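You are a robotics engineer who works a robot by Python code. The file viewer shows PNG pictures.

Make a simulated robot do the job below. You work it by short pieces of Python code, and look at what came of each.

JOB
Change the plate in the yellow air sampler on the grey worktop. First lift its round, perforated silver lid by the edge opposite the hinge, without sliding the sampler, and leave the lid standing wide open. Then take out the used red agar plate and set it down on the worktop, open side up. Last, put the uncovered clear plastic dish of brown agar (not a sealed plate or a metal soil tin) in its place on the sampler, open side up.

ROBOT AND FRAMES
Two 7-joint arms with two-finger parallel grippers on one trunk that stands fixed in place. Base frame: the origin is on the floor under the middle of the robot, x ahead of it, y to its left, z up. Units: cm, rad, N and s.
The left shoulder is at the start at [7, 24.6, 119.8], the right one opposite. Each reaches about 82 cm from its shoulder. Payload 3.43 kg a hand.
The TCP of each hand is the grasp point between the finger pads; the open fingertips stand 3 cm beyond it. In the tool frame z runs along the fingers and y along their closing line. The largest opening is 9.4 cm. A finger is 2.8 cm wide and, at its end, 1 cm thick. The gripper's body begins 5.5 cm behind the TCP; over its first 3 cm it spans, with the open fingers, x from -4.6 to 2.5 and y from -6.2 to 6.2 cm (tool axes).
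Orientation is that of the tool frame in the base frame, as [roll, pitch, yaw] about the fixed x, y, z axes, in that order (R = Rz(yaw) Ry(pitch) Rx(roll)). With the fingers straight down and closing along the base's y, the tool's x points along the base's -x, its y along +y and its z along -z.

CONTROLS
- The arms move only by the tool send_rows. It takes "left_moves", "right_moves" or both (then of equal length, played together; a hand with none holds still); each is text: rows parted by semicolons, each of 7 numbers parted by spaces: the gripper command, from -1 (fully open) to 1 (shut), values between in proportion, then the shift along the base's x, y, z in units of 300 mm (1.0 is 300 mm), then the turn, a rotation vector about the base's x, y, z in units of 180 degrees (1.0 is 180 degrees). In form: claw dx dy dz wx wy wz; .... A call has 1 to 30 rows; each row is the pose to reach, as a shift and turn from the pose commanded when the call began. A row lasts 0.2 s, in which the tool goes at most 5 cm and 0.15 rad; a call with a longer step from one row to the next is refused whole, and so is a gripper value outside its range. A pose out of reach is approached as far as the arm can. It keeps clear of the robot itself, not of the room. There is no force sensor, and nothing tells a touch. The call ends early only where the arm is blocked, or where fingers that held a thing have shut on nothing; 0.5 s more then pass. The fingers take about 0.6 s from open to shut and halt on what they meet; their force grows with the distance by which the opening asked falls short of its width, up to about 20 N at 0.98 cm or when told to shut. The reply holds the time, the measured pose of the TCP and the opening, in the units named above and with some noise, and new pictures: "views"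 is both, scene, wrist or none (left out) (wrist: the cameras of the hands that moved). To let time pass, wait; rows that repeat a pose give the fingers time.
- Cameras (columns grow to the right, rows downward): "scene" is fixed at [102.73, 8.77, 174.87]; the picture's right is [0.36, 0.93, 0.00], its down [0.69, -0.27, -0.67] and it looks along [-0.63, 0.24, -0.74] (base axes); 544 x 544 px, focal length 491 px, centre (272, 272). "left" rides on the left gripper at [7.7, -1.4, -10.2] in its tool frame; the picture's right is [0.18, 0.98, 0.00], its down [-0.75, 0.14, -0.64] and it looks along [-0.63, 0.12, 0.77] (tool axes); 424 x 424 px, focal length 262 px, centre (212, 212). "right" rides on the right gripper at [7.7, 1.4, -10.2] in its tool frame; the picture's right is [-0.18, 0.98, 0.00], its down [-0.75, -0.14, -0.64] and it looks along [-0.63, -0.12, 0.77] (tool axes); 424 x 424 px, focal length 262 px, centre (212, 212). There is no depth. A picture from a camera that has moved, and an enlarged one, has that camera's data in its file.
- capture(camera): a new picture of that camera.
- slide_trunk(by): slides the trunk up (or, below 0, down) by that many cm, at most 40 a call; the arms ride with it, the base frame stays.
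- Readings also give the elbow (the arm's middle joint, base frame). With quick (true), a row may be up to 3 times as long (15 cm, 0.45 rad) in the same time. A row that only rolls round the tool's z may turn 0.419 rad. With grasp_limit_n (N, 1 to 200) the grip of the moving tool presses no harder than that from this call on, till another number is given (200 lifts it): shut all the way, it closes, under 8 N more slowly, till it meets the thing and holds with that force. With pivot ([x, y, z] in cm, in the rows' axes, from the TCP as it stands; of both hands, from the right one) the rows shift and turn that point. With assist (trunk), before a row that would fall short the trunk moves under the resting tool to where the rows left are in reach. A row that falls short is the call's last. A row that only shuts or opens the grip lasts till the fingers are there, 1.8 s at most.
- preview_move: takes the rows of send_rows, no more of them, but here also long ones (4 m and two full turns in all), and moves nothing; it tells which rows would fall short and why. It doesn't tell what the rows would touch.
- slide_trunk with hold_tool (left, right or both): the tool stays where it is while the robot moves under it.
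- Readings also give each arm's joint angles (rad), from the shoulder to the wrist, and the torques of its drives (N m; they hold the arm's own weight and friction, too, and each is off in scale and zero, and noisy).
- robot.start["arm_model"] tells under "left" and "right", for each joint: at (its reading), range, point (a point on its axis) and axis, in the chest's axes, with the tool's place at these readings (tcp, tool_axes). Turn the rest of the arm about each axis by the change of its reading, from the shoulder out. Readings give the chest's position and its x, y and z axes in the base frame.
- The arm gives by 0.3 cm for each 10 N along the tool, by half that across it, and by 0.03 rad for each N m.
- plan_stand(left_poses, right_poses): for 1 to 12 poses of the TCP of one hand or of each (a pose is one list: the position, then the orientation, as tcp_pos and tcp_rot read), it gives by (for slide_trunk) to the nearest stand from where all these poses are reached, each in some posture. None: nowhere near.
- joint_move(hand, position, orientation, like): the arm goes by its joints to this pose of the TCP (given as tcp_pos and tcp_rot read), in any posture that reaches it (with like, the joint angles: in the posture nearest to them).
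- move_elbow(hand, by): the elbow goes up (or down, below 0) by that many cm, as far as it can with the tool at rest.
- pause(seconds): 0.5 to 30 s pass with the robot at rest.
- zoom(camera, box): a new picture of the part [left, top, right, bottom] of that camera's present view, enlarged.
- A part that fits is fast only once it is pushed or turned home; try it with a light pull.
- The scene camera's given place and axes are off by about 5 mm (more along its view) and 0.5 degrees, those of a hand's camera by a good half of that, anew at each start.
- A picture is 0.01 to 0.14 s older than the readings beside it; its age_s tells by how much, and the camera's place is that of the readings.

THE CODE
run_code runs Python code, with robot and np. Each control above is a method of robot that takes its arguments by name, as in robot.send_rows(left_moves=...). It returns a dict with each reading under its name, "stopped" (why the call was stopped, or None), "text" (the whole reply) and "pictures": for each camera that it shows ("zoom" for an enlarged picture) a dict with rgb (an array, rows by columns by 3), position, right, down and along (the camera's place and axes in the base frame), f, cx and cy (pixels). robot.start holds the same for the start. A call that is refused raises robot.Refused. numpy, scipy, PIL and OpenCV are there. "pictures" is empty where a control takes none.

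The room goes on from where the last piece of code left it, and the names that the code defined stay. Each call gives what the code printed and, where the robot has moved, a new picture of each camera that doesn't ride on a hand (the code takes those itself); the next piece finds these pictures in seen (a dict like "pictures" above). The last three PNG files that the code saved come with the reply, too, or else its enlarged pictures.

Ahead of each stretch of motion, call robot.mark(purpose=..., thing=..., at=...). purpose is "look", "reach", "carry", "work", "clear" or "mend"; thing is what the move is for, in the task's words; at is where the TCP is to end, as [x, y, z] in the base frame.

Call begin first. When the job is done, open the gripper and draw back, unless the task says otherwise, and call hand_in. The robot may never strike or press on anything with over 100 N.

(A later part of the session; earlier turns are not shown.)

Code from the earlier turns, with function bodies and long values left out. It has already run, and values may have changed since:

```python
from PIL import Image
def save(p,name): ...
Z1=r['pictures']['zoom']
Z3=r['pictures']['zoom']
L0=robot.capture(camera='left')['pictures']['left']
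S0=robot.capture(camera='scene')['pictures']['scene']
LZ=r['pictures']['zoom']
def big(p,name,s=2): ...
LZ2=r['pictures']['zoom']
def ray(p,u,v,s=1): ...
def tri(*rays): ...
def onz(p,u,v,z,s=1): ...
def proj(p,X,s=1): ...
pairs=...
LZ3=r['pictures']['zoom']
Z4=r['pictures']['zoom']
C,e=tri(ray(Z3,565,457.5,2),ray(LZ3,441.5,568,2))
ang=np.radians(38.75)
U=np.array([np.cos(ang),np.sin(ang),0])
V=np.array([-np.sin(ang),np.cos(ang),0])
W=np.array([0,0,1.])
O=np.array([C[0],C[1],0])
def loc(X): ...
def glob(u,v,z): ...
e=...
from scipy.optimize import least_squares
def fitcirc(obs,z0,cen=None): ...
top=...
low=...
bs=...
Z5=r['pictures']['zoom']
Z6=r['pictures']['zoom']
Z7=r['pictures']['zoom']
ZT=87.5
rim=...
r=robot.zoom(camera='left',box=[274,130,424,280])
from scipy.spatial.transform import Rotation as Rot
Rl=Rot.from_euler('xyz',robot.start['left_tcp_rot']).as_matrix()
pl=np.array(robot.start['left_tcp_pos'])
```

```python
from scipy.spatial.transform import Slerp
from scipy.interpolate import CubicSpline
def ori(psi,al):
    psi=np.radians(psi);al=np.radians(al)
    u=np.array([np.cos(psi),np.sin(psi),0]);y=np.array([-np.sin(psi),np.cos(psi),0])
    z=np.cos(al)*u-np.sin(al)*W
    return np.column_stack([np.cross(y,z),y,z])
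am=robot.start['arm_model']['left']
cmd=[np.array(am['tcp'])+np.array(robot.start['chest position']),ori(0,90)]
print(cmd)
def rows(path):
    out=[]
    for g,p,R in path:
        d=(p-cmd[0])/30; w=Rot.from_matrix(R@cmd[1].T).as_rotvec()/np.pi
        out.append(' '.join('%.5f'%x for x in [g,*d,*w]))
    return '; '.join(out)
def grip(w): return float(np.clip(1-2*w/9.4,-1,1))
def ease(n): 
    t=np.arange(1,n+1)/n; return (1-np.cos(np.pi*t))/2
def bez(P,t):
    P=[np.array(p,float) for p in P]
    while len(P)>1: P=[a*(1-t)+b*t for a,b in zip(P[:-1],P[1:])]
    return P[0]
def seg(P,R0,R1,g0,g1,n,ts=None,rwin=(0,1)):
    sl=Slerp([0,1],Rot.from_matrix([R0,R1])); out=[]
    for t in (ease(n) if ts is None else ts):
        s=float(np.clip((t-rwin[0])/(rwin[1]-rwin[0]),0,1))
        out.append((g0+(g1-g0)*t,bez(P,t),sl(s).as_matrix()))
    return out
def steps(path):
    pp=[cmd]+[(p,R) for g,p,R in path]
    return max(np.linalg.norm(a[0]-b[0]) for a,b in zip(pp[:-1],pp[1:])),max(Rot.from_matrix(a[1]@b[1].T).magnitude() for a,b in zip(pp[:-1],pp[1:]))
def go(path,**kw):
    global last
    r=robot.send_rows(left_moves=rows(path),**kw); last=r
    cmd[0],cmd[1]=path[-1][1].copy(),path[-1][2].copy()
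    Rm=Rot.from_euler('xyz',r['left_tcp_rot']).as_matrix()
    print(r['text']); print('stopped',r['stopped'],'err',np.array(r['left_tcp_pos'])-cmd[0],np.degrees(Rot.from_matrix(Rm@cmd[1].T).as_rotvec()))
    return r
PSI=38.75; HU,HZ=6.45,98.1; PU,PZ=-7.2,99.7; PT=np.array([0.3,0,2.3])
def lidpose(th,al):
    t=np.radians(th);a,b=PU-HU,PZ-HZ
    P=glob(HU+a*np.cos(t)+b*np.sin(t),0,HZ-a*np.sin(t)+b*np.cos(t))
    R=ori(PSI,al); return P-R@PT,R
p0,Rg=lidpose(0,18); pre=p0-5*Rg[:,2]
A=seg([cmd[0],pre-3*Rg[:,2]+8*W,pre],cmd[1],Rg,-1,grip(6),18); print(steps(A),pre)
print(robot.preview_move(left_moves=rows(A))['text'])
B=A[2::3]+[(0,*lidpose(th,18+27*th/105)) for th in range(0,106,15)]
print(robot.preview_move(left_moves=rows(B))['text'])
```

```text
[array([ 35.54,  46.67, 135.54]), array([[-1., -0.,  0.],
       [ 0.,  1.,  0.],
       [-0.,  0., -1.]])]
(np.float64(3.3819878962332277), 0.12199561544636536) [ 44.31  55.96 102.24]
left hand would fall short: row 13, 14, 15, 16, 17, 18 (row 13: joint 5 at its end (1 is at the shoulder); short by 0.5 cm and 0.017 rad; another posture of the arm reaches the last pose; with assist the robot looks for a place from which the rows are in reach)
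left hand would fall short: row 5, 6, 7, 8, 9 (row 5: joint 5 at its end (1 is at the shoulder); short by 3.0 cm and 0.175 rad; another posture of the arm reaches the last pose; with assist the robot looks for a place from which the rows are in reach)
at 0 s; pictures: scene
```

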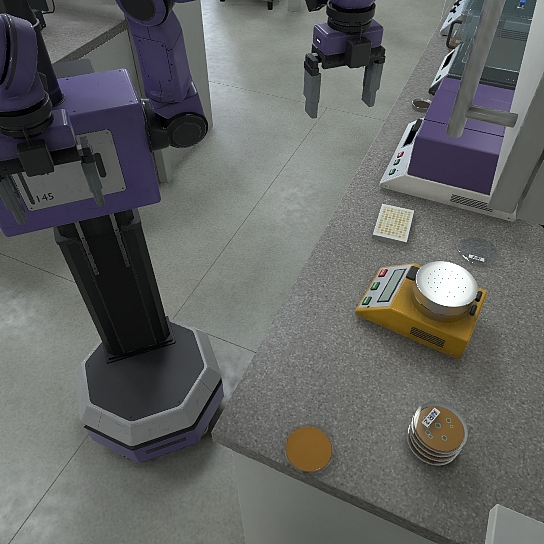

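```python
q_at=np.array(am['at']);PTS=np.array(am['point']);AX=np.array(am['axis']);AX/=np.linalg.norm(AX,axis=1)[:,None];RNG=np.array(am['range'])
def fk(q,chest=np.array([0.02,-0.01,119.76])):
    R=np.eye(3);t=np.zeros(3);js=[]
    for i in range(7):
        js.append(R@PTS[i]+t+chest)
        Ri=Rot.from_rotvec(AX[i]*(q[i]-q_at[i])).as_matrix()
        t=t+R@(PTS[i]-Ri@PTS[i]);R=R@Ri
    return R@np.array(am['tcp'])+t+chest,R@np.array(am['tool_axes']).T,np.array(js)
def ik(p,R,q0,dz=0,w=0.05):
    ch=np.array([0.02,-0.01,119.76+dz])
    def f(q):
        a,b,_=fk(q,ch); return np.r_[a-p,30*Rot.from_matrix(b@R.T).as_rotvec(),w*(q-q0)]
    r=least_squares(f,np.clip(q0,RNG[:,0]+.02,RNG[:,1]-.02),bounds=(RNG[:,0]+.01,RNG[:,1]-.01))
    return r.x,np.linalg.norm(r.fun[:6]),fk(r.x,ch)[2][3]
for a0 in [25,30,35,40,45]:
    p0,Rg=lidpose(0,a0); pre=p0-5*Rg[:,2]
    A=seg([cmd[0],pre-3*Rg[:,2]+8*W,pre],cmd[1],Rg,-1,grip(6),18)
    B=A+[(0,*lidpose(th,a0+(48-a0)*th/105)) for th in range(0,106,15)]
    print(a0,robot.preview_move(left_moves=rows(B))['text'])
for a0,dz in [(25,0),(25,-15),(35,0)]:
    print(a0,dz)
    p0,Rg=lidpose(0,a0); pre=p0-5*Rg[:,2]
    A=seg([cmd[0]+dz*W,pre-3*Rg[:,2]+8*W,pre],cmd[1],Rg,-1,grip(6),9)
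    q=q_at.copy()
    for g,p,R in A+[(0,*lidpose(th,a0+(48-a0)*th/105)) for th in range(0,106,15)]:
        q,e,el=ik(p,R,q,dz); print(q,round(e,2),el)
```

```text
25 left hand would fall short: row 15, 16, 17, 18, 19, 20 (row 15: joint 5 at its end (1 is at the shoulder); short by 1.2 cm and 0.07 rad; another posture of the arm reaches the last pose; with assist the robot looks for a place from which the rows are in reach)
30 left hand would fall short: row 16, 17, 18, 19 (row 16: joint 5 at its end (1 is at the shoulder); short by 0.6 cm and 0.035 rad; another posture of the arm reaches the last pose; with assist the robot looks for a place from which the rows are in reach)
35 every row is in reach
40 every row is in reach
45 every row is in reach
25 0
[ 2.93 -0.21 -0.96  1.53  0.96 -1.98 -0.25] 0.0 [ 14.69  21.01 147.61]
[ 2.9  -0.24 -0.99  1.67  0.94 -1.72 -0.39] 0.0 [ 15.37  20.1  147.28]
[ 2.86 -0.27 -1.01  1.85  0.96 -1.36 -0.58] 0.0 [ 16.55  19.43 146.77]
[ 2.82 -0.24 -0.97  2.02  1.08 -0.95 -0.84] 0.0 [ 17.7   20.15 146.47]
[ 2.85 -0.09 -0.85  2.16  1.36 -0.49 -1.29] 0.0 [ 17.2   24.33 147.03]
[ 2.54 -0.17 -0.91  2.23  2.36 -0.71 -1.84] 0.0 [ 24.98  22.08 142.52]
[ 2.28 -0.23 -0.92  2.24  2.85 -0.94 -1.86] 0.22 [ 30.04  20.39 137.05]
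[ 2.25 -0.2  -0.93  2.2   2.85 -0.92 -1.8 ] 3.52 [ 30.59  21.05 136.44]
[ 2.23 -0.21 -0.94  2.18  2.85 -0.92 -1.76] 4.65 [ 30.91  20.92 135.95]
[ 2.12 -0.11 -0.93  1.98  2.85 -0.85 -1.76] 4.6 [ 32.68  23.91 133.46]
[ 2.09 -0.2  -1.    2.    2.85 -0.86 -1.66] 1.4 [ 32.93  21.39 132.6 ]
[ 2.14 -0.18 -1.02  1.94  2.68 -0.78 -1.58] 0.0 [ 32.16  21.87 134.15]
[ 2.19 -0.13 -1.05  1.81  2.36 -0.69 -1.38] 0.0 [ 31.44  23.48 135.54]
[ 2.17 -0.06 -1.09  1.62  2.05 -0.68 -1.07] 0.0 [ 31.76  25.38 135.07]
[ 2.09  0.02 -1.15  1.39  1.83 -0.75 -0.75] 0.0 [ 32.64  27.91 133.16]
[ 2.    0.15 -1.21  1.1   1.7  -0.86 -0.46] 0.0 [ 33.17  31.55 130.46]
[ 1.87  0.34 -1.25  0.7   1.6  -0.98 -0.15] 0.0 [ 32.47  36.87 126.73]
25 -15
[ 2.93 -0.2  -0.96  1.5   0.98 -2.02 -0.22] 0.0 [ 14.59  21.28 132.67]
[ 2.92 -0.22 -0.99  1.56  0.96 -1.84 -0.31] 0.0 [ 14.88  20.83 132.53]
[ 2.9  -0.24 -1.03  1.67  0.96 -1.57 -0.42] 0.0 [ 15.33  20.05 132.28]
[ 2.88 -0.28 -1.05  1.81  1.02 -1.25 -0.57] 0.0 [ 15.83  19.17 131.96]
[ 2.87 -0.29 -1.02  1.97  1.15 -0.91 -0.78] 0.0 [ 16.03  18.86 131.83]
[ 2.91 -0.23 -0.92  2.1   1.38 -0.55 -1.12] 0.0 [ 15.23  20.22 132.34]
[ 2.75 -0.29 -0.96  2.19  2.08 -0.58 -1.58] 0.0 [ 19.33  18.63 130.45]
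[ 2.62 -0.33 -0.99  2.24  2.48 -0.69 -1.74] 0.0 [ 22.48  17.49 128.37]
[ 2.58 -0.34 -0.99  2.25  2.6  -0.72 -1.78] 0.0 [ 23.44  17.21 127.62]
[ 2.45 -0.23 -0.98  2.09  2.67 -0.72 -1.79] 0.0 [ 26.62  20.35 125.85]
[ 2.56 -0.2  -0.98  2.    2.3  -0.57 -1.6 ] 0.0 [ 24.22  21.14 127.98]
[ 2.55 -0.19 -1.04  1.86  1.9  -0.57 -1.2 ] 0.0 [ 24.37  21.53 127.92]
[ 2.47 -0.16 -1.13  1.67  1.66 -0.69 -0.83] 0.0 [ 26.06  22.62 126.68]
[ 2.39 -0.07 -1.2   1.43  1.52 -0.83 -0.55] 0.0 [ 27.71  25.21 125.22]
[ 2.3   0.06 -1.24  1.15  1.43 -0.97 -0.31] 0.0 [ 29.02  29.11 123.27]
[ 2.2   0.25 -1.25  0.76  1.38 -1.13 -0.05] 0.0 [ 29.6   34.59 120.17]
[ 2.06  0.55 -1.17  0.19  1.28 -1.31  0.27] 1.32 [ 28.02  42.11 114.74]
35 0
[ 2.93 -0.2  -0.96  1.53  0.97 -2.   -0.24] 0.0 [ 14.77  21.15 147.6 ]
[ 2.89 -0.22 -0.99  1.64  0.94 -1.76 -0.36] 0.0 [ 15.66  20.56 147.26]
[ 2.84 -0.24 -1.01  1.78  0.95 -1.43 -0.52] 0.0 [ 17.11  20.19 146.7 ]
[ 2.78 -0.22 -0.99  1.93  1.04 -1.07 -0.71] 0.0 [ 18.72  20.69 146.12]
[ 2.76 -0.14 -0.91  2.05  1.21 -0.68 -0.98] 0.0 [ 19.54  22.98 145.99]
[ 2.65 -0.09 -0.87  2.13  1.82 -0.52 -1.52] 0.0 [ 22.29  24.32 144.54]
[ 2.44 -0.14 -0.89  2.16  2.43 -0.68 -1.78] 0.0 [ 27.09  22.77 140.76]
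[ 2.33 -0.16 -0.88  2.17  2.73 -0.77 -1.86] 0.0 [ 29.33  22.2  138.29]
[ 2.29 -0.17 -0.87  2.17  2.83 -0.8  -1.87] 0.0 [ 29.98  22.05 137.45]
[ 2.17 -0.07 -0.86  1.99  2.85 -0.76 -1.87] 0.0 [ 32.1   24.69 134.51]
[ 2.28 -0.06 -0.87  1.96  2.61 -0.64 -1.79] 0.0 [ 30.22  25.09 137.32]
[ 2.38 -0.01 -0.87  1.88  2.31 -0.51 -1.65] 0.0 [ 28.36  26.45 139.46]
[ 2.39  0.01 -0.9   1.74  1.94 -0.48 -1.31] 0.0 [ 28.17  27.32 139.56]
[ 2.3   0.03 -0.98  1.56  1.69 -0.58 -0.94] 0.0 [ 29.71  27.89 137.68]
[ 2.19  0.09 -1.04  1.34  1.56 -0.69 -0.66] 0.0 [ 31.14  29.76 135.19]
[ 2.08  0.2  -1.09  1.07  1.47 -0.8  -0.41] 0.0 [ 32.07  32.83 132.06]
[ 1.93  0.36 -1.12  0.7   1.41 -0.92 -0.14] 0.0 [ 31.93  37.32 127.79]
at 0 s; pictures: scene
```

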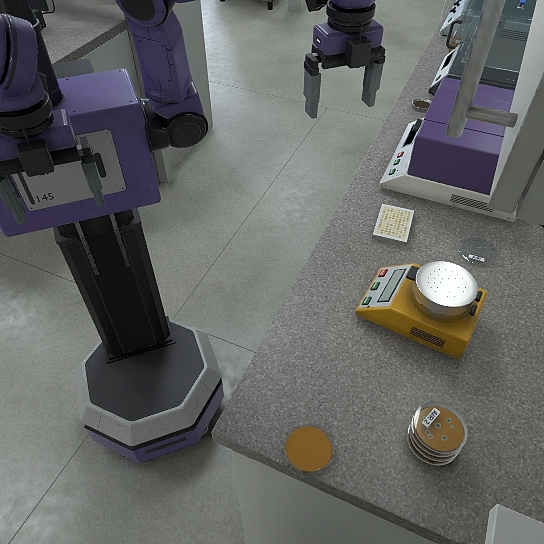

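```python
PU=-7.4; PT=np.array([0,0,2.4])
p0,Rg=lidpose(0,40); pre=p0-4.5*Rg[:,2]
A=seg([cmd[0],pre-6*Rg[:,2]+3*W,pre],cmd[1],Rg,-1,grip(6),16); print(steps(A),pre)
t=robot.preview_move(left_moves=rows(A))['text']; print(t)
if 'every row' in t:
    robot.mark(purpose='reach',thing='tab of the silver lid, opposite the hinge',at=p0.tolist())
    r=go(A,views='wrist'); L1=r['pictures']['left']; big(L1,'a.png'); rd1=r
    r=robot.zoom(camera='scene',box=[325,185,505,365]); Z8=r['pictures']['zoom']; big(Z8,'b.png')
```

```text
(np.float64(3.7237720340713185), 0.10637914726326939) [ 45.38  56.81 104.14]
every row is in reach
time_s: 3.8
left_tcp_pos: [45.42, 57.04, 104.15]
left_tcp_rot: [-3.14, 0.872, -2.462]
left_gripper_width: 6.09
left_joint angles: [2.463, -0.021, -0.791, 2.124, 2.651, -0.574, -2.032]
left_joint torques: [11.14, -5.88, -3.66, -3.84, 0.44, -0.23, 0.1]
left_elbow: [26.59, 25.99, 140.99]
right_tcp_pos: [42.41, 0.44, 132.89]
right_tcp_rot: [3.14, -0.001, 3.142]
right_gripper_width: 9.39
right_joint angles: [2.4, 0.188, 1.44, 1.258, 1.482, 2.337, -2.88]
right_joint torques: [14.0, 5.3, 6.61, -4.48, 0.01, 0.04, -0.01]
right_elbow: [26.97, -27.14, 140.79]
left joints allow a turn about the tool's z of: [1.745, -5.411]
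trunk travel left (down, up): [-77.8, 6.2]
chest position: [0.0, 0.01, 119.76]
chest axes: [[1.0, 0.0, 0.0001], [0.0, 1.0, -0.0003], [-0.0001, 0.0003, 1.0]]
stopped None err [0.04 0.23 0.01] [-0.07 -0.01  0.12]
at 4 s; pictures: scene, a.png, b.png
```

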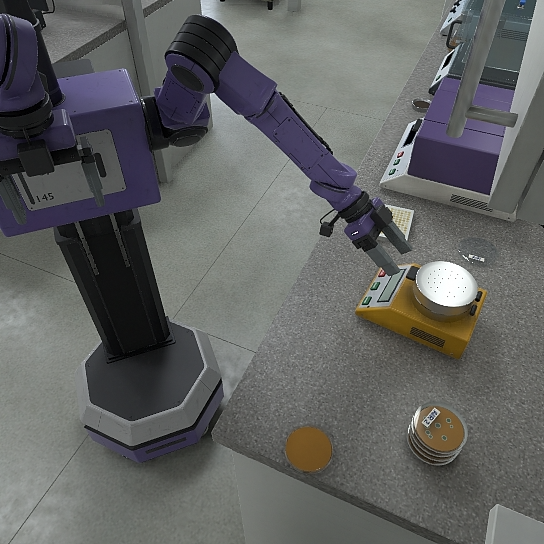

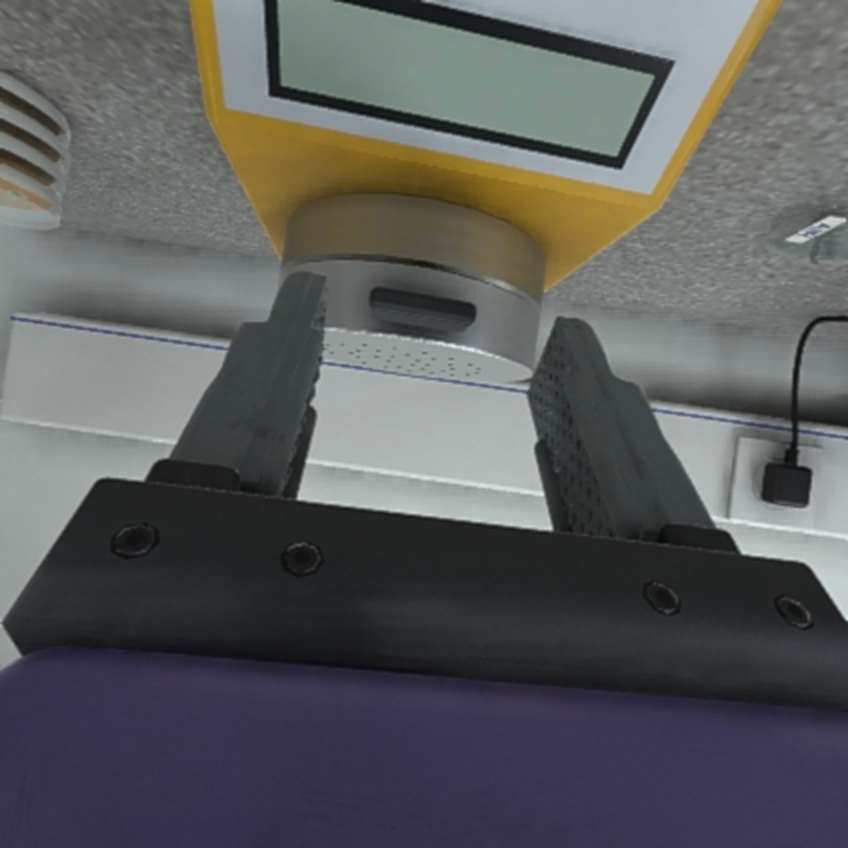

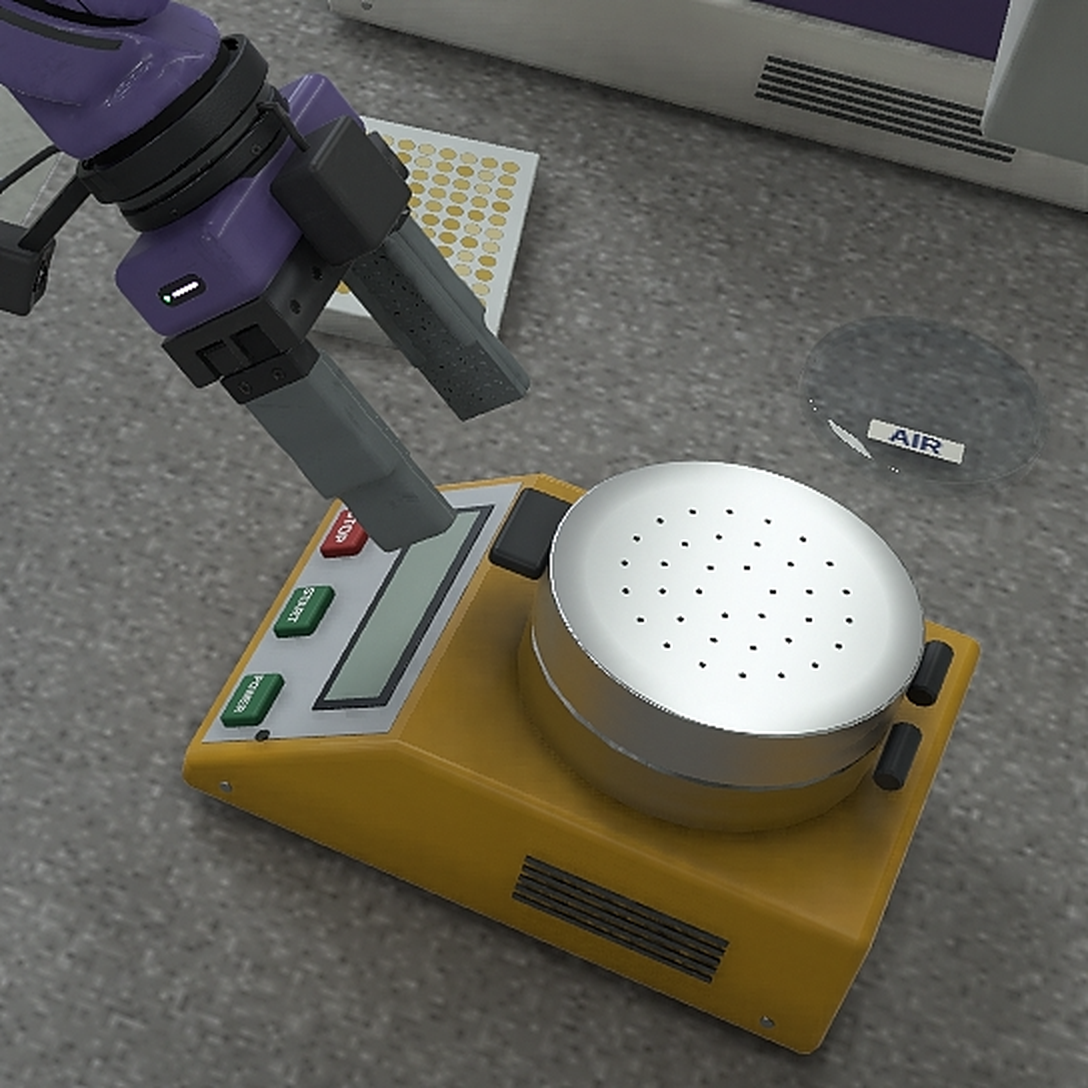

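```python
r=robot.zoom(camera='left',box=[130,80,310,260]); LZ4=r['pictures']['zoom']; big(LZ4,'a.png')
r=robot.zoom(camera='scene',box=[355,215,435,295]); Z9=r['pictures']['zoom']; big(Z9,'b.png')
print(r.keys())
ps=[robot.capture(camera='left') for i in range(6)]
for r in ps: print(r.get('left_tcp_pos'),r.get('left_tcp_rot'),r['pictures']['left']['position'],r['pictures']['left']['along']*100)
print(L1['position'],LZ4['position'])
```

```text
dict_keys(['stopped', 'text', '6.80 times; it has an f, cx and cy of its own', 'pictures'])
None None [ 36.24  47.65 104.7 ] [69.91 71.51 -1.14]
None None [ 36.24  47.65 104.7 ] [69.91 71.51 -1.14]
None None [ 36.24  47.65 104.7 ] [69.91 71.51 -1.14]
None None [ 36.24  47.65 104.7 ] [69.91 71.51 -1.14]
None None [ 36.24  47.65 104.7 ] [69.91 71.51 -1.14]
None None [ 36.24  47.65 104.7 ] [69.91 71.51 -1.14]
[ 36.24  47.65 104.7 ] [ 36.24  47.65 104.7 ]
at 4 s; pictures: a.png, b.png
```

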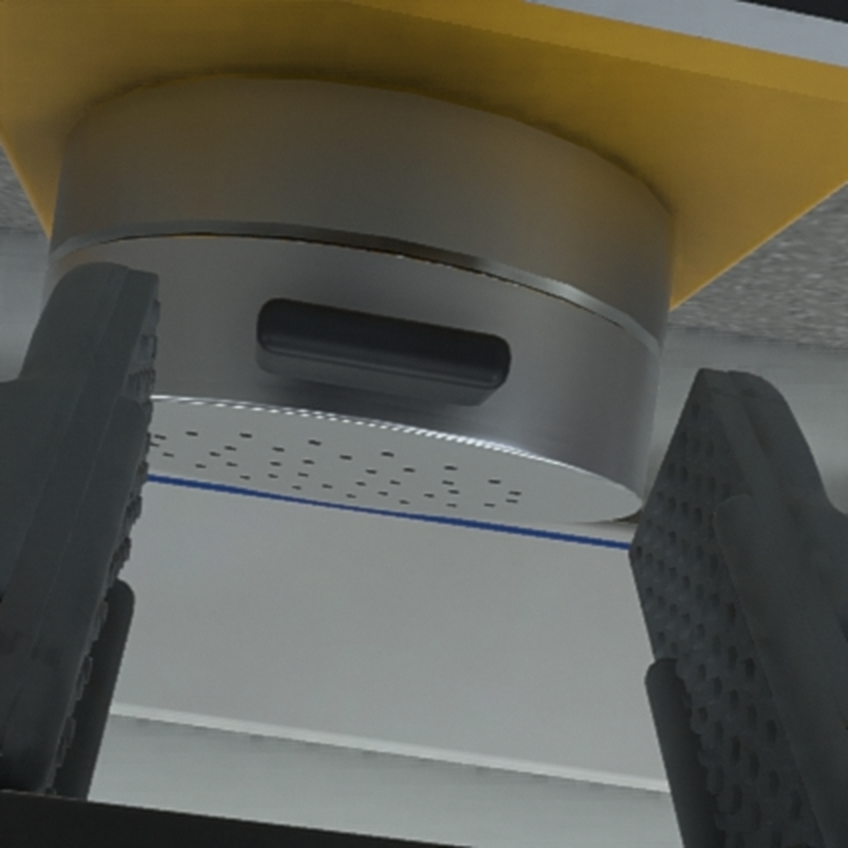

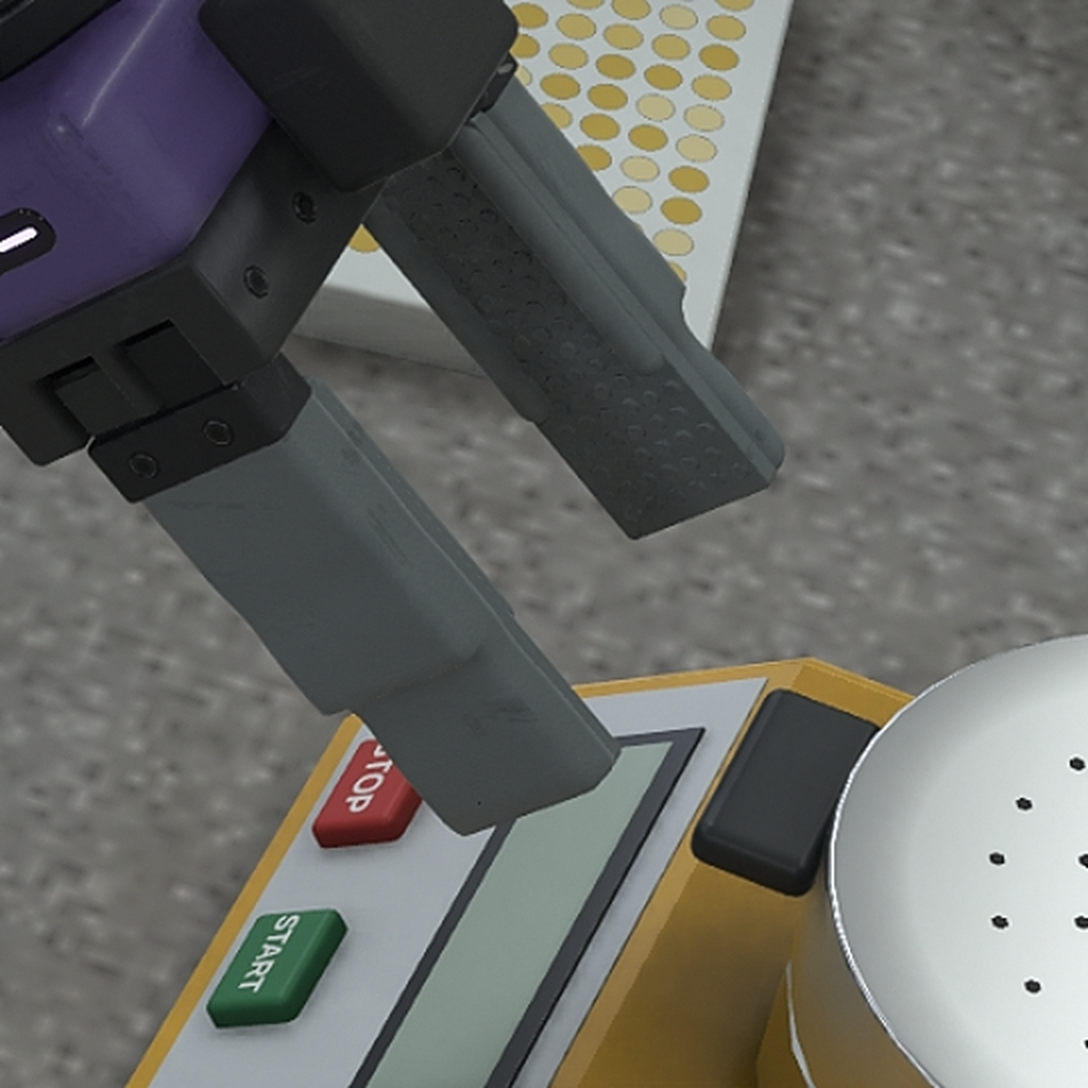

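```python
def corr(p,x,extra=None):
    q=dict(p); M=np.column_stack([p['right'],p['down'],p['along']])
    q['position']=np.array(p['position'])+M@x[:3]
    M=M@Rot.from_rotvec(x[3:6]).as_matrix()
    q['right'],q['down'],q['along']=M.T
    return q
def isscene(p): return abs(p['position'][2]-174.87)<0.01
def pose(r): return np.array(r['left_tcp_pos']),Rot.from_euler('xyz',r['left_tcp_rot']).as_matrix(),r['left_gripper_width']
OBS={k:[(Z1,*a,2),(LZ,*b,2)] for k,(a,b) in pairs.items() if not k.startswith('tab') and k!='stop'}
OBS['disp2'].append((L1,269,95,2));OBS['disp3'].append((L1,622,170,2));OBS['disp4'].append((L1,675,60,2))
OBS['pan2'].append((L1,225,108,2));OBS['pan3'].append((L1,651,195,2))
OBS['C']=[(Z3,565,457.5,2),(LZ3,441.5,568,2)]
OBS['air']=[(Z1,894,224,2),(L0,377.5,125,1),(L1,816,229,2)]
OBS['mp1']=[(Z1,189,64,2),(L0,327,17,1)]
OBS['stack']=[(S0,862,835,2),(LZ2,563,540,2)]
# fingertip pad corners: (picture,u,v,s,reading,sx,sy)
FO=[(Z6,748,897,2,robot.start,-1,1),(Z6,682,833,2,robot.start,1,1),(Z6,309,988,2,robot.start,-1,-1),
(LZ3,747,279,2,robot.start,1,1),(LZ3,530,742,2,robot.start,-1,1),(LZ2,193,232,2,robot.start,-1,-1),(L0,131.5,132.5,1,robot.start,1,-1),
(Z9,634,540,2,rd1,1,1),(Z9,768,487,2,rd1,-1,1),(Z9,622,748,2,rd1,-1,-1),(LZ4,701,369,2,rd1,1,1),(LZ4,630,550,2,rd1,-1,1),(LZ4,159,274,2,rd1,1,-1)]
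def bundle():
    global XS,XH,PX,FG
    keys=list(OBS)
    x0=np.r_[np.zeros(12),1.3,0,3,np.concatenate([tri(*[ray(*o) for o in OBS[k]])[0] for k in keys])]
    def f(x):
        res=list(x[:3]/np.array([.4,.4,.8]))+list(x[3:6]/.008)+list(x[6:9]/np.array([.25,.25,.4]))+list(x[9:12]/.005)+[(x[12]-1.3)/.15,x[13]/.1,(x[14]-3)/.07]
        def rr(p,u,v,s,X,sig):
            q=corr(p,x[:6] if isscene(p) else x[6:12]); d=np.linalg.norm(X-q['position'])
            return list((proj(q,X,s)-[u,v])/s/p['f']/np.hypot(sig/d,0.0008 if isscene(p) else 0.002))
        for i,k in enumerate(keys):
            for p,u,v,s in OBS[k]: res+=rr(p,u,v,s,x[15+3*i:18+3*i],.04)
        for p,u,v,s,r,sx,sy in FO:
            a,R,w=pose(r); res+=rr(p,u,v,s,a+R@np.array([sx*x[12],sy*(w/2+x[13]),x[14]]),.06)
        return np.array(res)
    s=least_squares(f,x0); XS,XH,FG=s.x[:6],s.x[6:12],s.x[12:15]; PX={k:s.x[15+3*i:18+3*i] for i,k in enumerate(keys)}
    print('scene',XS[:3],np.degrees(XS[3:]),'hand',XH[:3],np.degrees(XH[3:]),'finger',FG,'rms',np.sqrt(np.mean(s.fun**2)),np.abs(s.fun).max())
def cc(p): return corr(p,XS if isscene(p) else XH)
bundle()
for k,X in PX.items(): print(k,X,loc(X))
print('tab front centre',loc(tri(ray(cc(LZ4),384,343,2),ray(cc(LZ3),272,177,2),ray(cc(Z4),238,355,2))[0]))
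for a,b in [((198,452),(182,236)),((312,238),(370,145)),((340,512),(212,306))]:
    x,e=tri(ray(cc(Z4),*a,2),ray(cc(LZ3),*b,2)); print('tab',loc(x),e)
for z in [97.5,98,98.5,99]:
    print(z,[loc(onz(cc(Z3),u,v,z,2)) for u,v in [(868,835),(908,741),(935,667),(972,578)]])
```

```text
scene [ 0.25 -0.36  0.41] [ 0.15 -0.16 -0.33] hand [-0.33  0.09  0.48] [0.17 0.12 0.09] finger [1.36 0.08 2.98] rms 0.4890659263146024 1.3291529359038956
led [49.27 51.26 93.29] [-13.12  -6.77  93.29]
disp1 [49.44 52.97 94.17] [-11.92  -5.54  94.17]
disp2 [51.29 54.45 95.88] [-9.55 -5.55 95.88]
disp3 [44.48 62.79 95.91] [-9.64  5.22 95.91]
disp4 [42.59 61.2  94.2 ] [-12.12   5.17  94.2 ]
pan1 [47.7  49.91 91.68] [-15.2   -6.83  91.68]
pan2 [52.56 53.76 96.2 ] [-8.99 -6.88 96.2 ]
pan3 [44.08 64.17 96.19] [-9.09  6.55 96.19]
pan4 [39.27 60.28 91.71] [-15.28   6.52  91.71]
C [ 54.88  64.26 101.67] [ -0.61  -0.14 101.67]
air [42.94 84.42 89.79] [ 2.7  23.05 89.79]
mp1 [27.5  64.64 90.55] [-21.73  17.29  90.55]
stack [75.93 48.8  95.07] [  6.13 -25.37  95.07]
tab front centre [ -8.22  -0.16 100.81]
tab [ -8.08  -1.72 101.06] [0.01, 0.01]
tab [ -8.13   1.4  101.05] [0.03, 0.03]
tab [ -6.69  -1.76 101.05] [0.01, 0.01]
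97.5 [array([ 5.99, -1.52, 97.5 ]), array([ 6.03,  0.77, 97.5 ]), array([ 6.  ,  2.59, 97.5 ]), array([ 6.03,  4.86, 97.5 ])]
98 [array([ 5.96, -1.98, 98.  ]), array([ 6. ,  0.3, 98. ]), array([ 5.97,  2.1 , 98.  ]), array([ 6.  ,  4.36, 98.  ])]
98.5 [array([ 5.94, -2.45, 98.5 ]), array([ 5.98, -0.18, 98.5 ]), array([ 5.95,  1.61, 98.5 ]), array([ 5.97,  3.86, 98.5 ])]
99 [array([ 5.91, -2.91, 99.  ]), array([ 5.95, -0.65, 99.  ]), array([ 5.92,  1.12, 99.  ]), array([ 5.95,  3.35, 99.  ])]
at 4 s; pictures: none, as the robot has not moved
```

```python
import cv2
C=PX['C']; O=np.array([C[0],C[1],0]); PSI=39.0; ang=np.radians(PSI); U=np.array([np.cos(ang),np.sin(ang),0]); V=np.array([-np.sin(ang),np.cos(ang),0])
cl=lambda L:[(cc(p),u,v,s) for p,u,v,s in L]
print('top',fitcirc(cl(top),101));print('low',fitcirc(cl(low),98));print('base',fitcirc(cl(bs),96))
for z in [99,99.2,99.4]:
    print(z,[loc(onz(cc(Z3),u,v,z,2)) for u,v in [(868,835),(908,741),(935,667),(972,578)]])
def circ(c,r,z,n=48): t=np.linspace(0,2*np.pi,n+1); return np.c_[c[0]+r*np.cos(t),c[1]+r*np.sin(t),np.full(n+1,z)]
def overlay(p,lines,name,s=2,dots=False):
    im=np.array(Image.fromarray(p['rgb']).resize((p['rgb'].shape[1]*s,p['rgb'].shape[0]*s),Image.LANCZOS))
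    cols=[(255,0,0),(0,255,0),(0,128,255),(255,0,255),(0,255,255),(255,255,0)]
    for i,L in enumerate(lines):
        P=(proj(cc(p),np.array(L),s)*16).astype(np.int32)
        if dots:
            for x in P: cv2.circle(im,(int(x[0]),int(x[1])),20,cols[i%6],-1,cv2.LINE_AA,4)
        else: cv2.polylines(im,[P],False,cols[i%6],1,cv2.LINE_AA,4)
    Image.fromarray(im).save(name)
rect=lambda z:[glob(u,v,z) for u,v in [(-7.68,-1.75),(-7.68,1.75),(-5.88,1.75),(-5.88,-1.75),(-7.68,-1.75)]]
M=[circ(C,5.88,101.6),circ(C,5.88,98.7),circ(C,5.88,96.25),rect(101.05),rect(100.25),[glob(6.52,-3.1,99.35),glob(6.52,3.1,99.35)]]
overlay(LZ4,M,'a.png');overlay(Z3,M,'b.png');overlay(LZ3,M,'c.png')
```

```text
top (array([101.59,   5.94,  54.87,  64.26]), np.float64(0.07077529487782108))
low (array([98.96,  6.01, 54.88, 64.26]), np.float64(0.019855865591289934))
base (array([96.44,  5.95, 54.85, 64.33]), np.float64(0.06603495560878425))
99 [array([ 6.51, -2.8 , 99.  ]), array([ 6.56, -0.55, 99.  ]), array([ 6.54,  1.23, 99.  ]), array([ 6.57,  3.46, 99.  ])]
99.2 [array([ 6.5 , -2.98, 99.2 ]), array([ 6.55, -0.74, 99.2 ]), array([ 6.53,  1.04, 99.2 ]), array([ 6.56,  3.26, 99.2 ])]
99.4 [array([ 6.49, -3.17, 99.4 ]), array([ 6.54, -0.93, 99.4 ]), array([ 6.51,  0.84, 99.4 ]), array([ 6.55,  3.06, 99.4 ])]
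at 4 s; pictures: a.png, b.png, c.png
```

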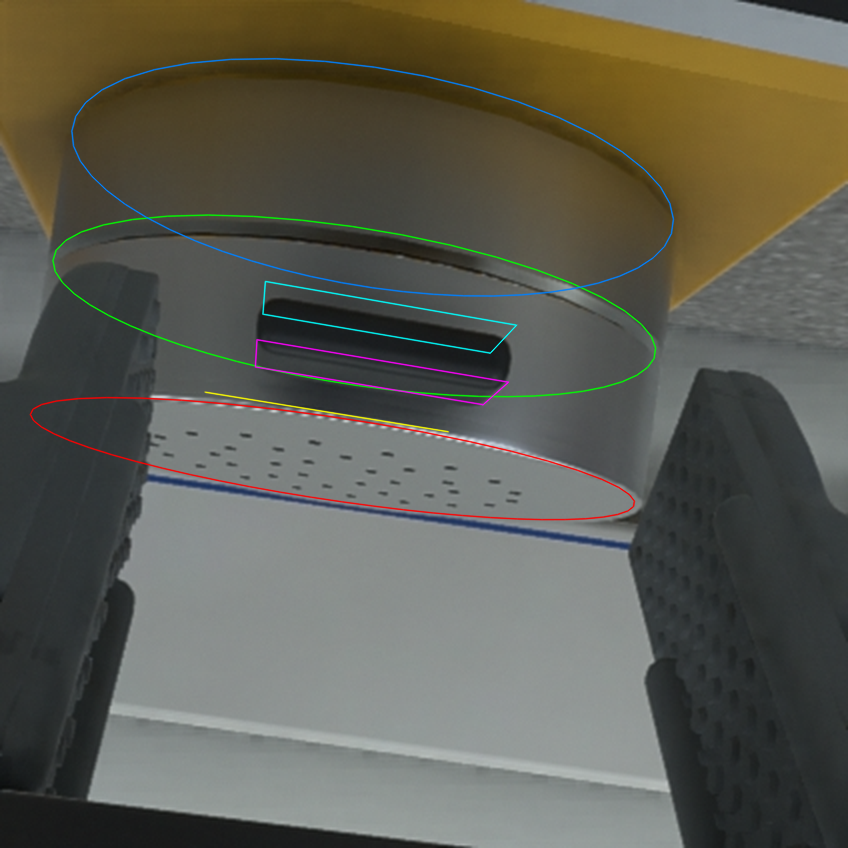

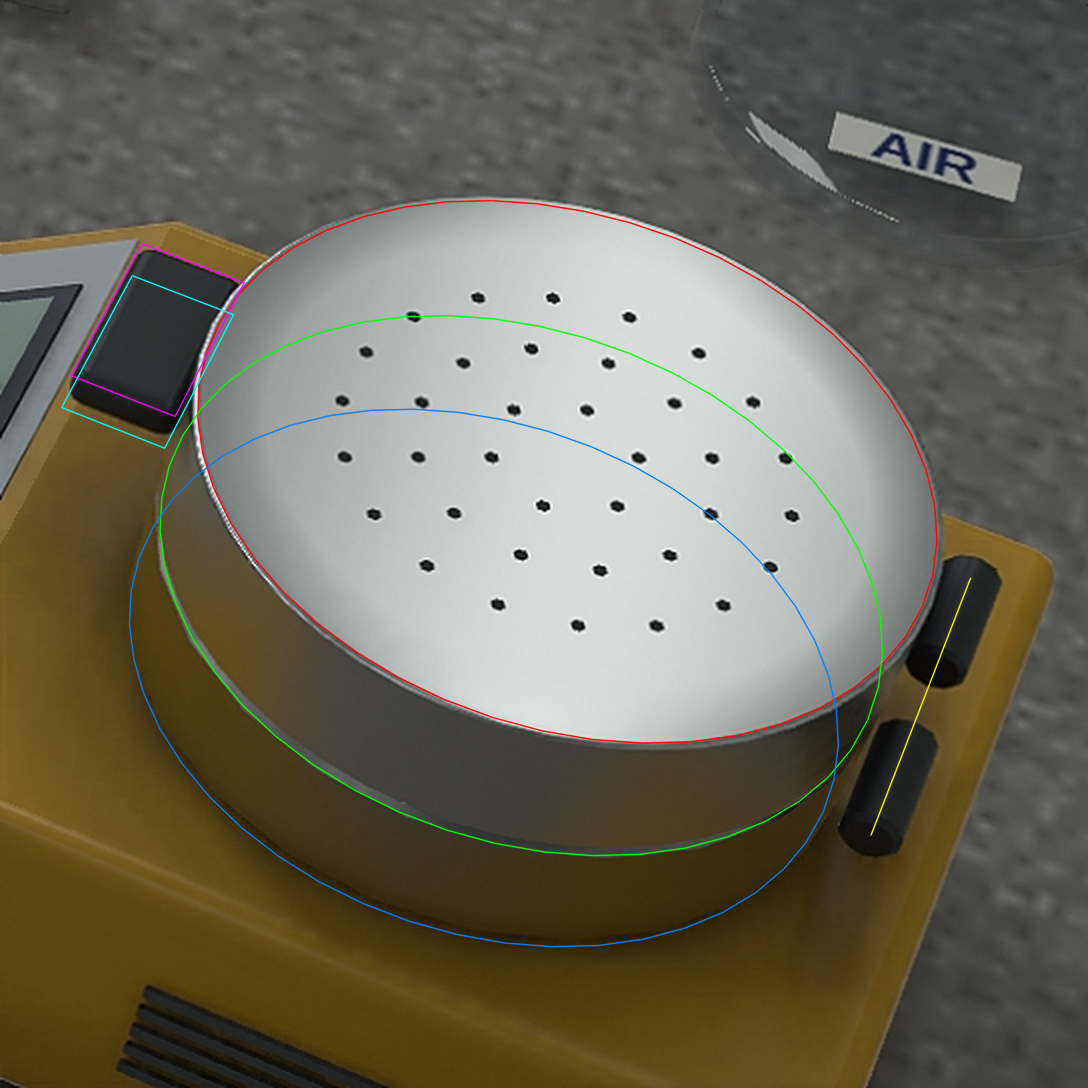

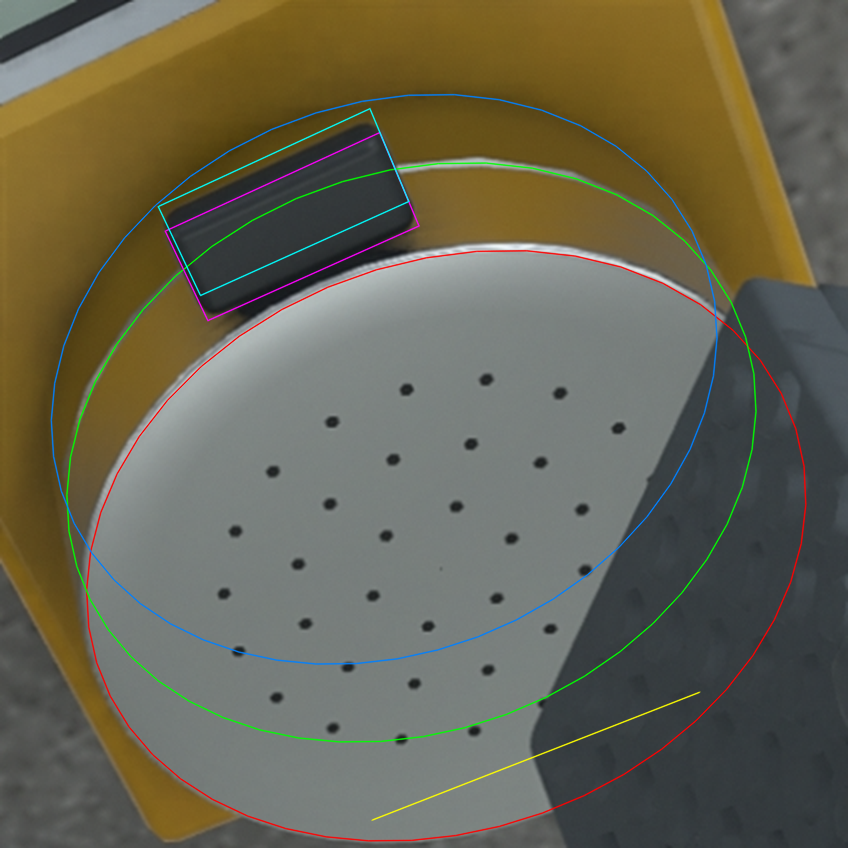

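```python
HU,HZ=6.52,99.3; PU,PZ=-7.32,100.73
p0,Rg=lidpose(0,40)
A=seg([cmd[0],p0-2*Rg[:,2],p0-np.array([0.02,0.1,0])],cmd[1],Rg,grip(6),grip(5),6); print(steps(A))
robot.mark(purpose='reach',thing='tab of the silver lid, opposite the hinge',at=p0.tolist())
rd2=go(A)
print(loc(rd2['left_tcp_pos']),loc(p0))
LZ5=robot.zoom(camera='left',box=[130,80,310,260])['pictures']['zoom']
Z10=robot.zoom(camera='scene',box=[375,235,455,315])['pictures']['zoom']
M=[circ(C,5.94,101.6),rect(101.05),rect(100.4)]
overlay(LZ5,M,'a.png');big(Z10,'b.png')
```

```text
(np.float64(0.8789153852284878), 0.00109083078249654)
time_s: 5.7
left_tcp_pos: [47.72, 58.31, 102.2]
left_tcp_rot: [-3.139, 0.87, -2.462]
left_gripper_width: 4.9
left_joint angles: [2.37, 0.033, -0.775, 2.005, 2.662, -0.559, -2.016]
left_joint torques: [11.28, -5.79, -3.97, -3.97, 0.37, -0.22, 0.04]
left_elbow: [28.56, 27.41, 139.11]
right_tcp_pos: [42.42, 0.42, 132.89]
right_tcp_rot: [3.14, -0.001, 3.142]
right_gripper_width: 9.39
right_joint angles: [2.4, 0.188, 1.44, 1.258, 1.482, 2.337, -2.88]
right_joint torques: [14.1, 4.54, 6.5, -4.51, 0.01, -0.01, -0.02]
right_elbow: [26.97, -27.14, 140.79]
left joints allow a turn about the tool's z of: [2.094, -5.411]
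trunk travel left (down, up): [-77.8, 6.2]
chest position: [0.02, -0.01, 119.76]
chest axes: [[1.0, 0.0, -0.0001], [0.0, 1.0, -0.0001], [0.0001, 0.0001, 1.0]]
stopped None err [-0.02 -0.09 -0.07] [-0.17  0.06 -0.18]
[ -9.31  -0.12 102.2 ] [ -9.16  -0.   102.27]
at 6 s; pictures: scene, a.png, b.png
```

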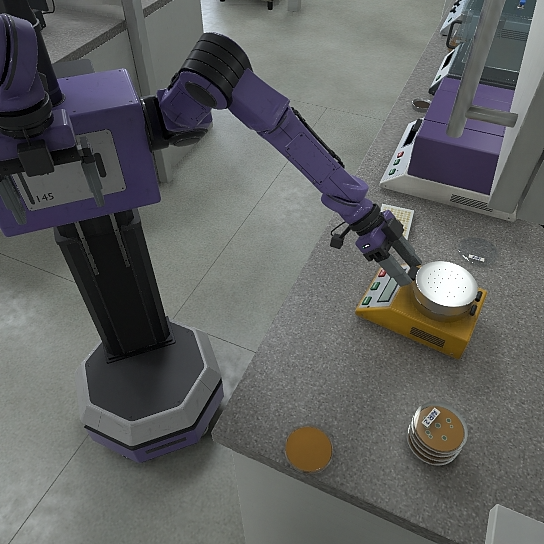

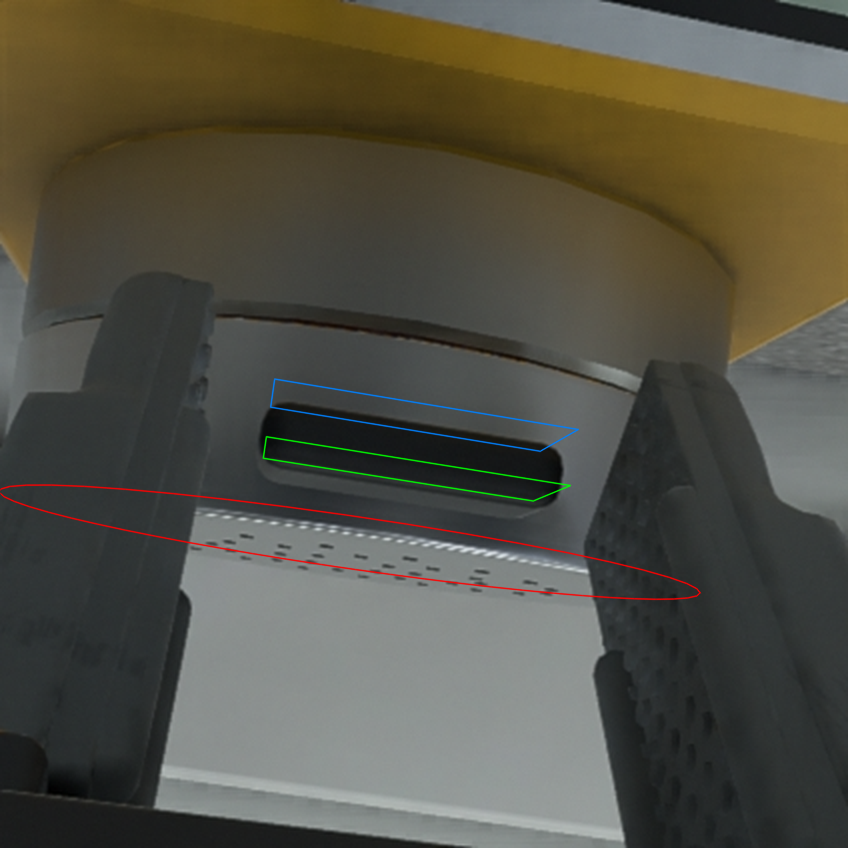

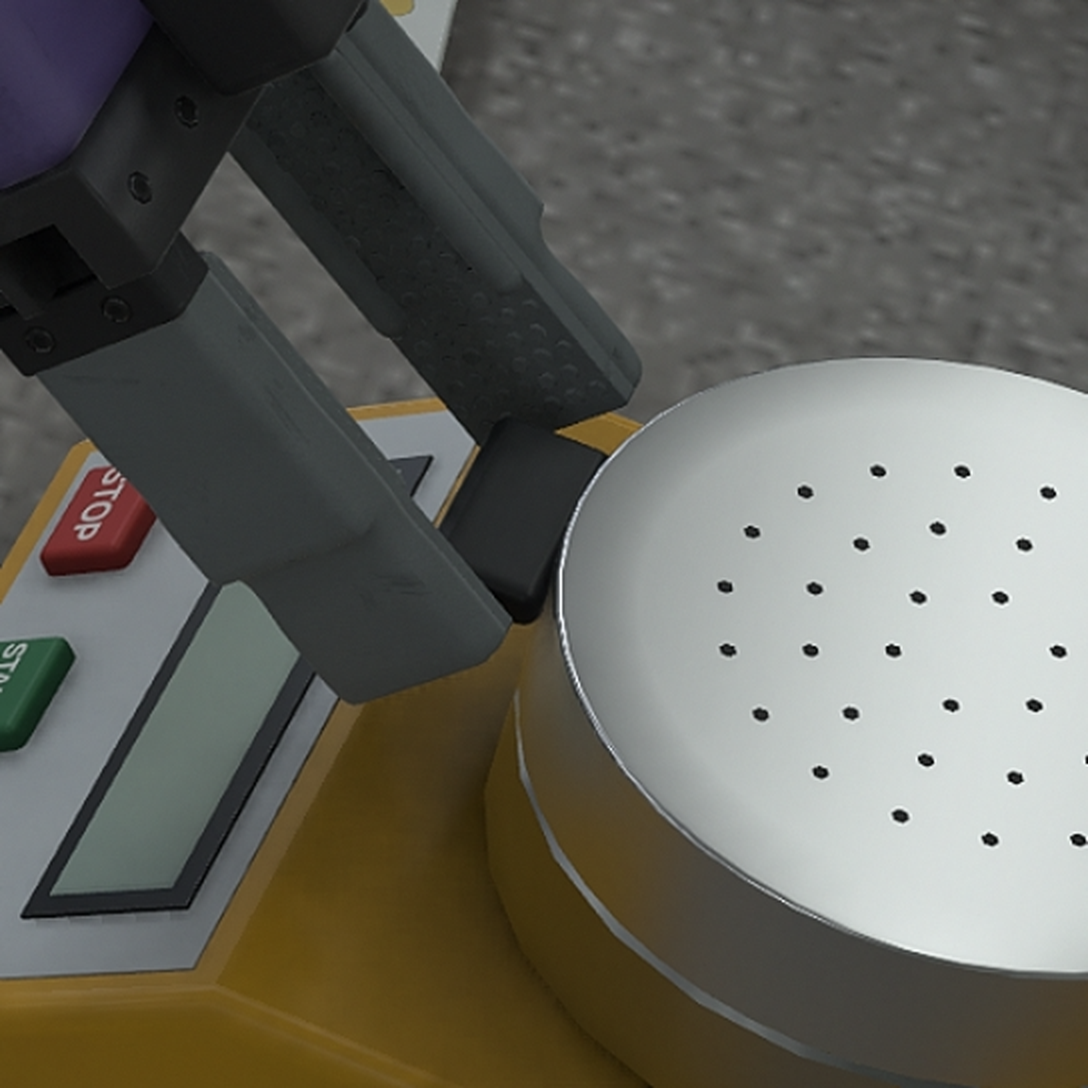

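```python
HZ=99.4; PZ=100.83; PU=-7.3
PT=Rg.T@(glob(PU,0,PZ)-cmd[0]); print(PT)
robot.mark(purpose='reach',thing='tab of the silver lid, opposite the hinge',at=cmd[0].tolist())
r=go([(1,cmd[0],cmd[1])],grasp_limit_n=5)
al=lambda th:40+8*th/105
if 3.0<r['left_gripper_width']<3.9:
    A=[(1,*lidpose(th,al(th))) for th in 50*ease(11)]; print(steps(A))
    robot.mark(purpose='work',thing='silver lid of the air sampler',at=lidpose(100,al(100))[0].tolist())
    rd3=go(A,views='wrist'); L3=rd3['pictures']['left']; big(L3,'a.png')
    Z11=robot.zoom(camera='scene',box=[345,195,505,355])['pictures']['zoom']; big(Z11,'b.png')
    LZ6=robot.zoom(camera='left',box=[130,80,310,260])['pictures']['zoom']; big(LZ6,'c.png')
```

```text
[-0.14  0.07  2.41]
time_s: 7.1
left_tcp_pos: [47.78, 58.5, 102.29]
left_tcp_rot: [3.139, 0.874, -2.466]
left_gripper_width: 3.6
left_joint angles: [2.363, 0.026, -0.777, 2.005, 2.672, -0.562, -2.018]
left_joint torques: [11.81, -5.69, -4.3, -4.75, 0.41, -0.26, -0.01]
left_elbow: [28.69, 27.42, 138.88]
right_tcp_pos: [42.45, 0.44, 132.88]
right_tcp_rot: [3.14, -0.001, 3.142]
right_gripper_width: 9.39
right_joint angles: [2.4, 0.188, 1.44, 1.258, 1.482, 2.337, -2.88]
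right_joint torques: [14.28, 4.93, 6.52, -4.46, 0.01, -0.03, 0.01]
right_elbow: [26.97, -27.14, 140.79]
left joints allow a turn about the tool's z of: [2.094, -5.411]
trunk travel left (down, up): [-77.8, 6.2]
chest position: [0.04, 0.01, 119.75]
chest axes: [[1.0, 0.0, -0.0002], [0.0, 1.0, -0.0002], [0.0002, 0.0002, 1.0]]
stopped None err [0.04 0.1  0.02] [ 0.12  0.   -0.18]
(np.float64(1.7470553618087945), 0.009462333342141296)
time_s: 9.8
left_tcp_pos: [52.6, 62.2, 112.43]
left_tcp_rot: [3.14, 0.803, -2.458]
left_gripper_width: 3.59
left_joint angles: [2.882, 0.539, -0.496, 1.703, 1.864, 0.298, -2.241]
left_joint torques: [10.45, -10.75, 2.6, -7.16, -0.13, -0.26, 0.01]
left_elbow: [15.6, 40.6, 142.39]
right_tcp_pos: [42.46, 0.41, 132.88]
right_tcp_rot: [3.14, -0.001, 3.142]
right_gripper_width: 9.39
right_joint angles: [2.402, 0.187, 1.44, 1.255, 1.482, 2.339, -2.883]
right_joint torques: [14.28, 5.26, 6.4, -4.36, -0.01, 0.0, -0.02]
right_elbow: [26.8, -27.2, 141.03]
left joints allow a turn about the tool's z of: [0.873, -5.934]
trunk travel left (down, up): [-77.8, 6.2]
chest position: [0.0, -0.01, 119.76]
chest axes: [[1.0, 0.0, -0.0003], [0.0, 1.0, 0.0001], [0.0003, -0.0001, 1.0]]
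stopped None err [ 0.09 -0.06 -0.04] [-0.07  0.18  0.23]
at 10 s; pictures: scene, a.png, b.png, c.png
```

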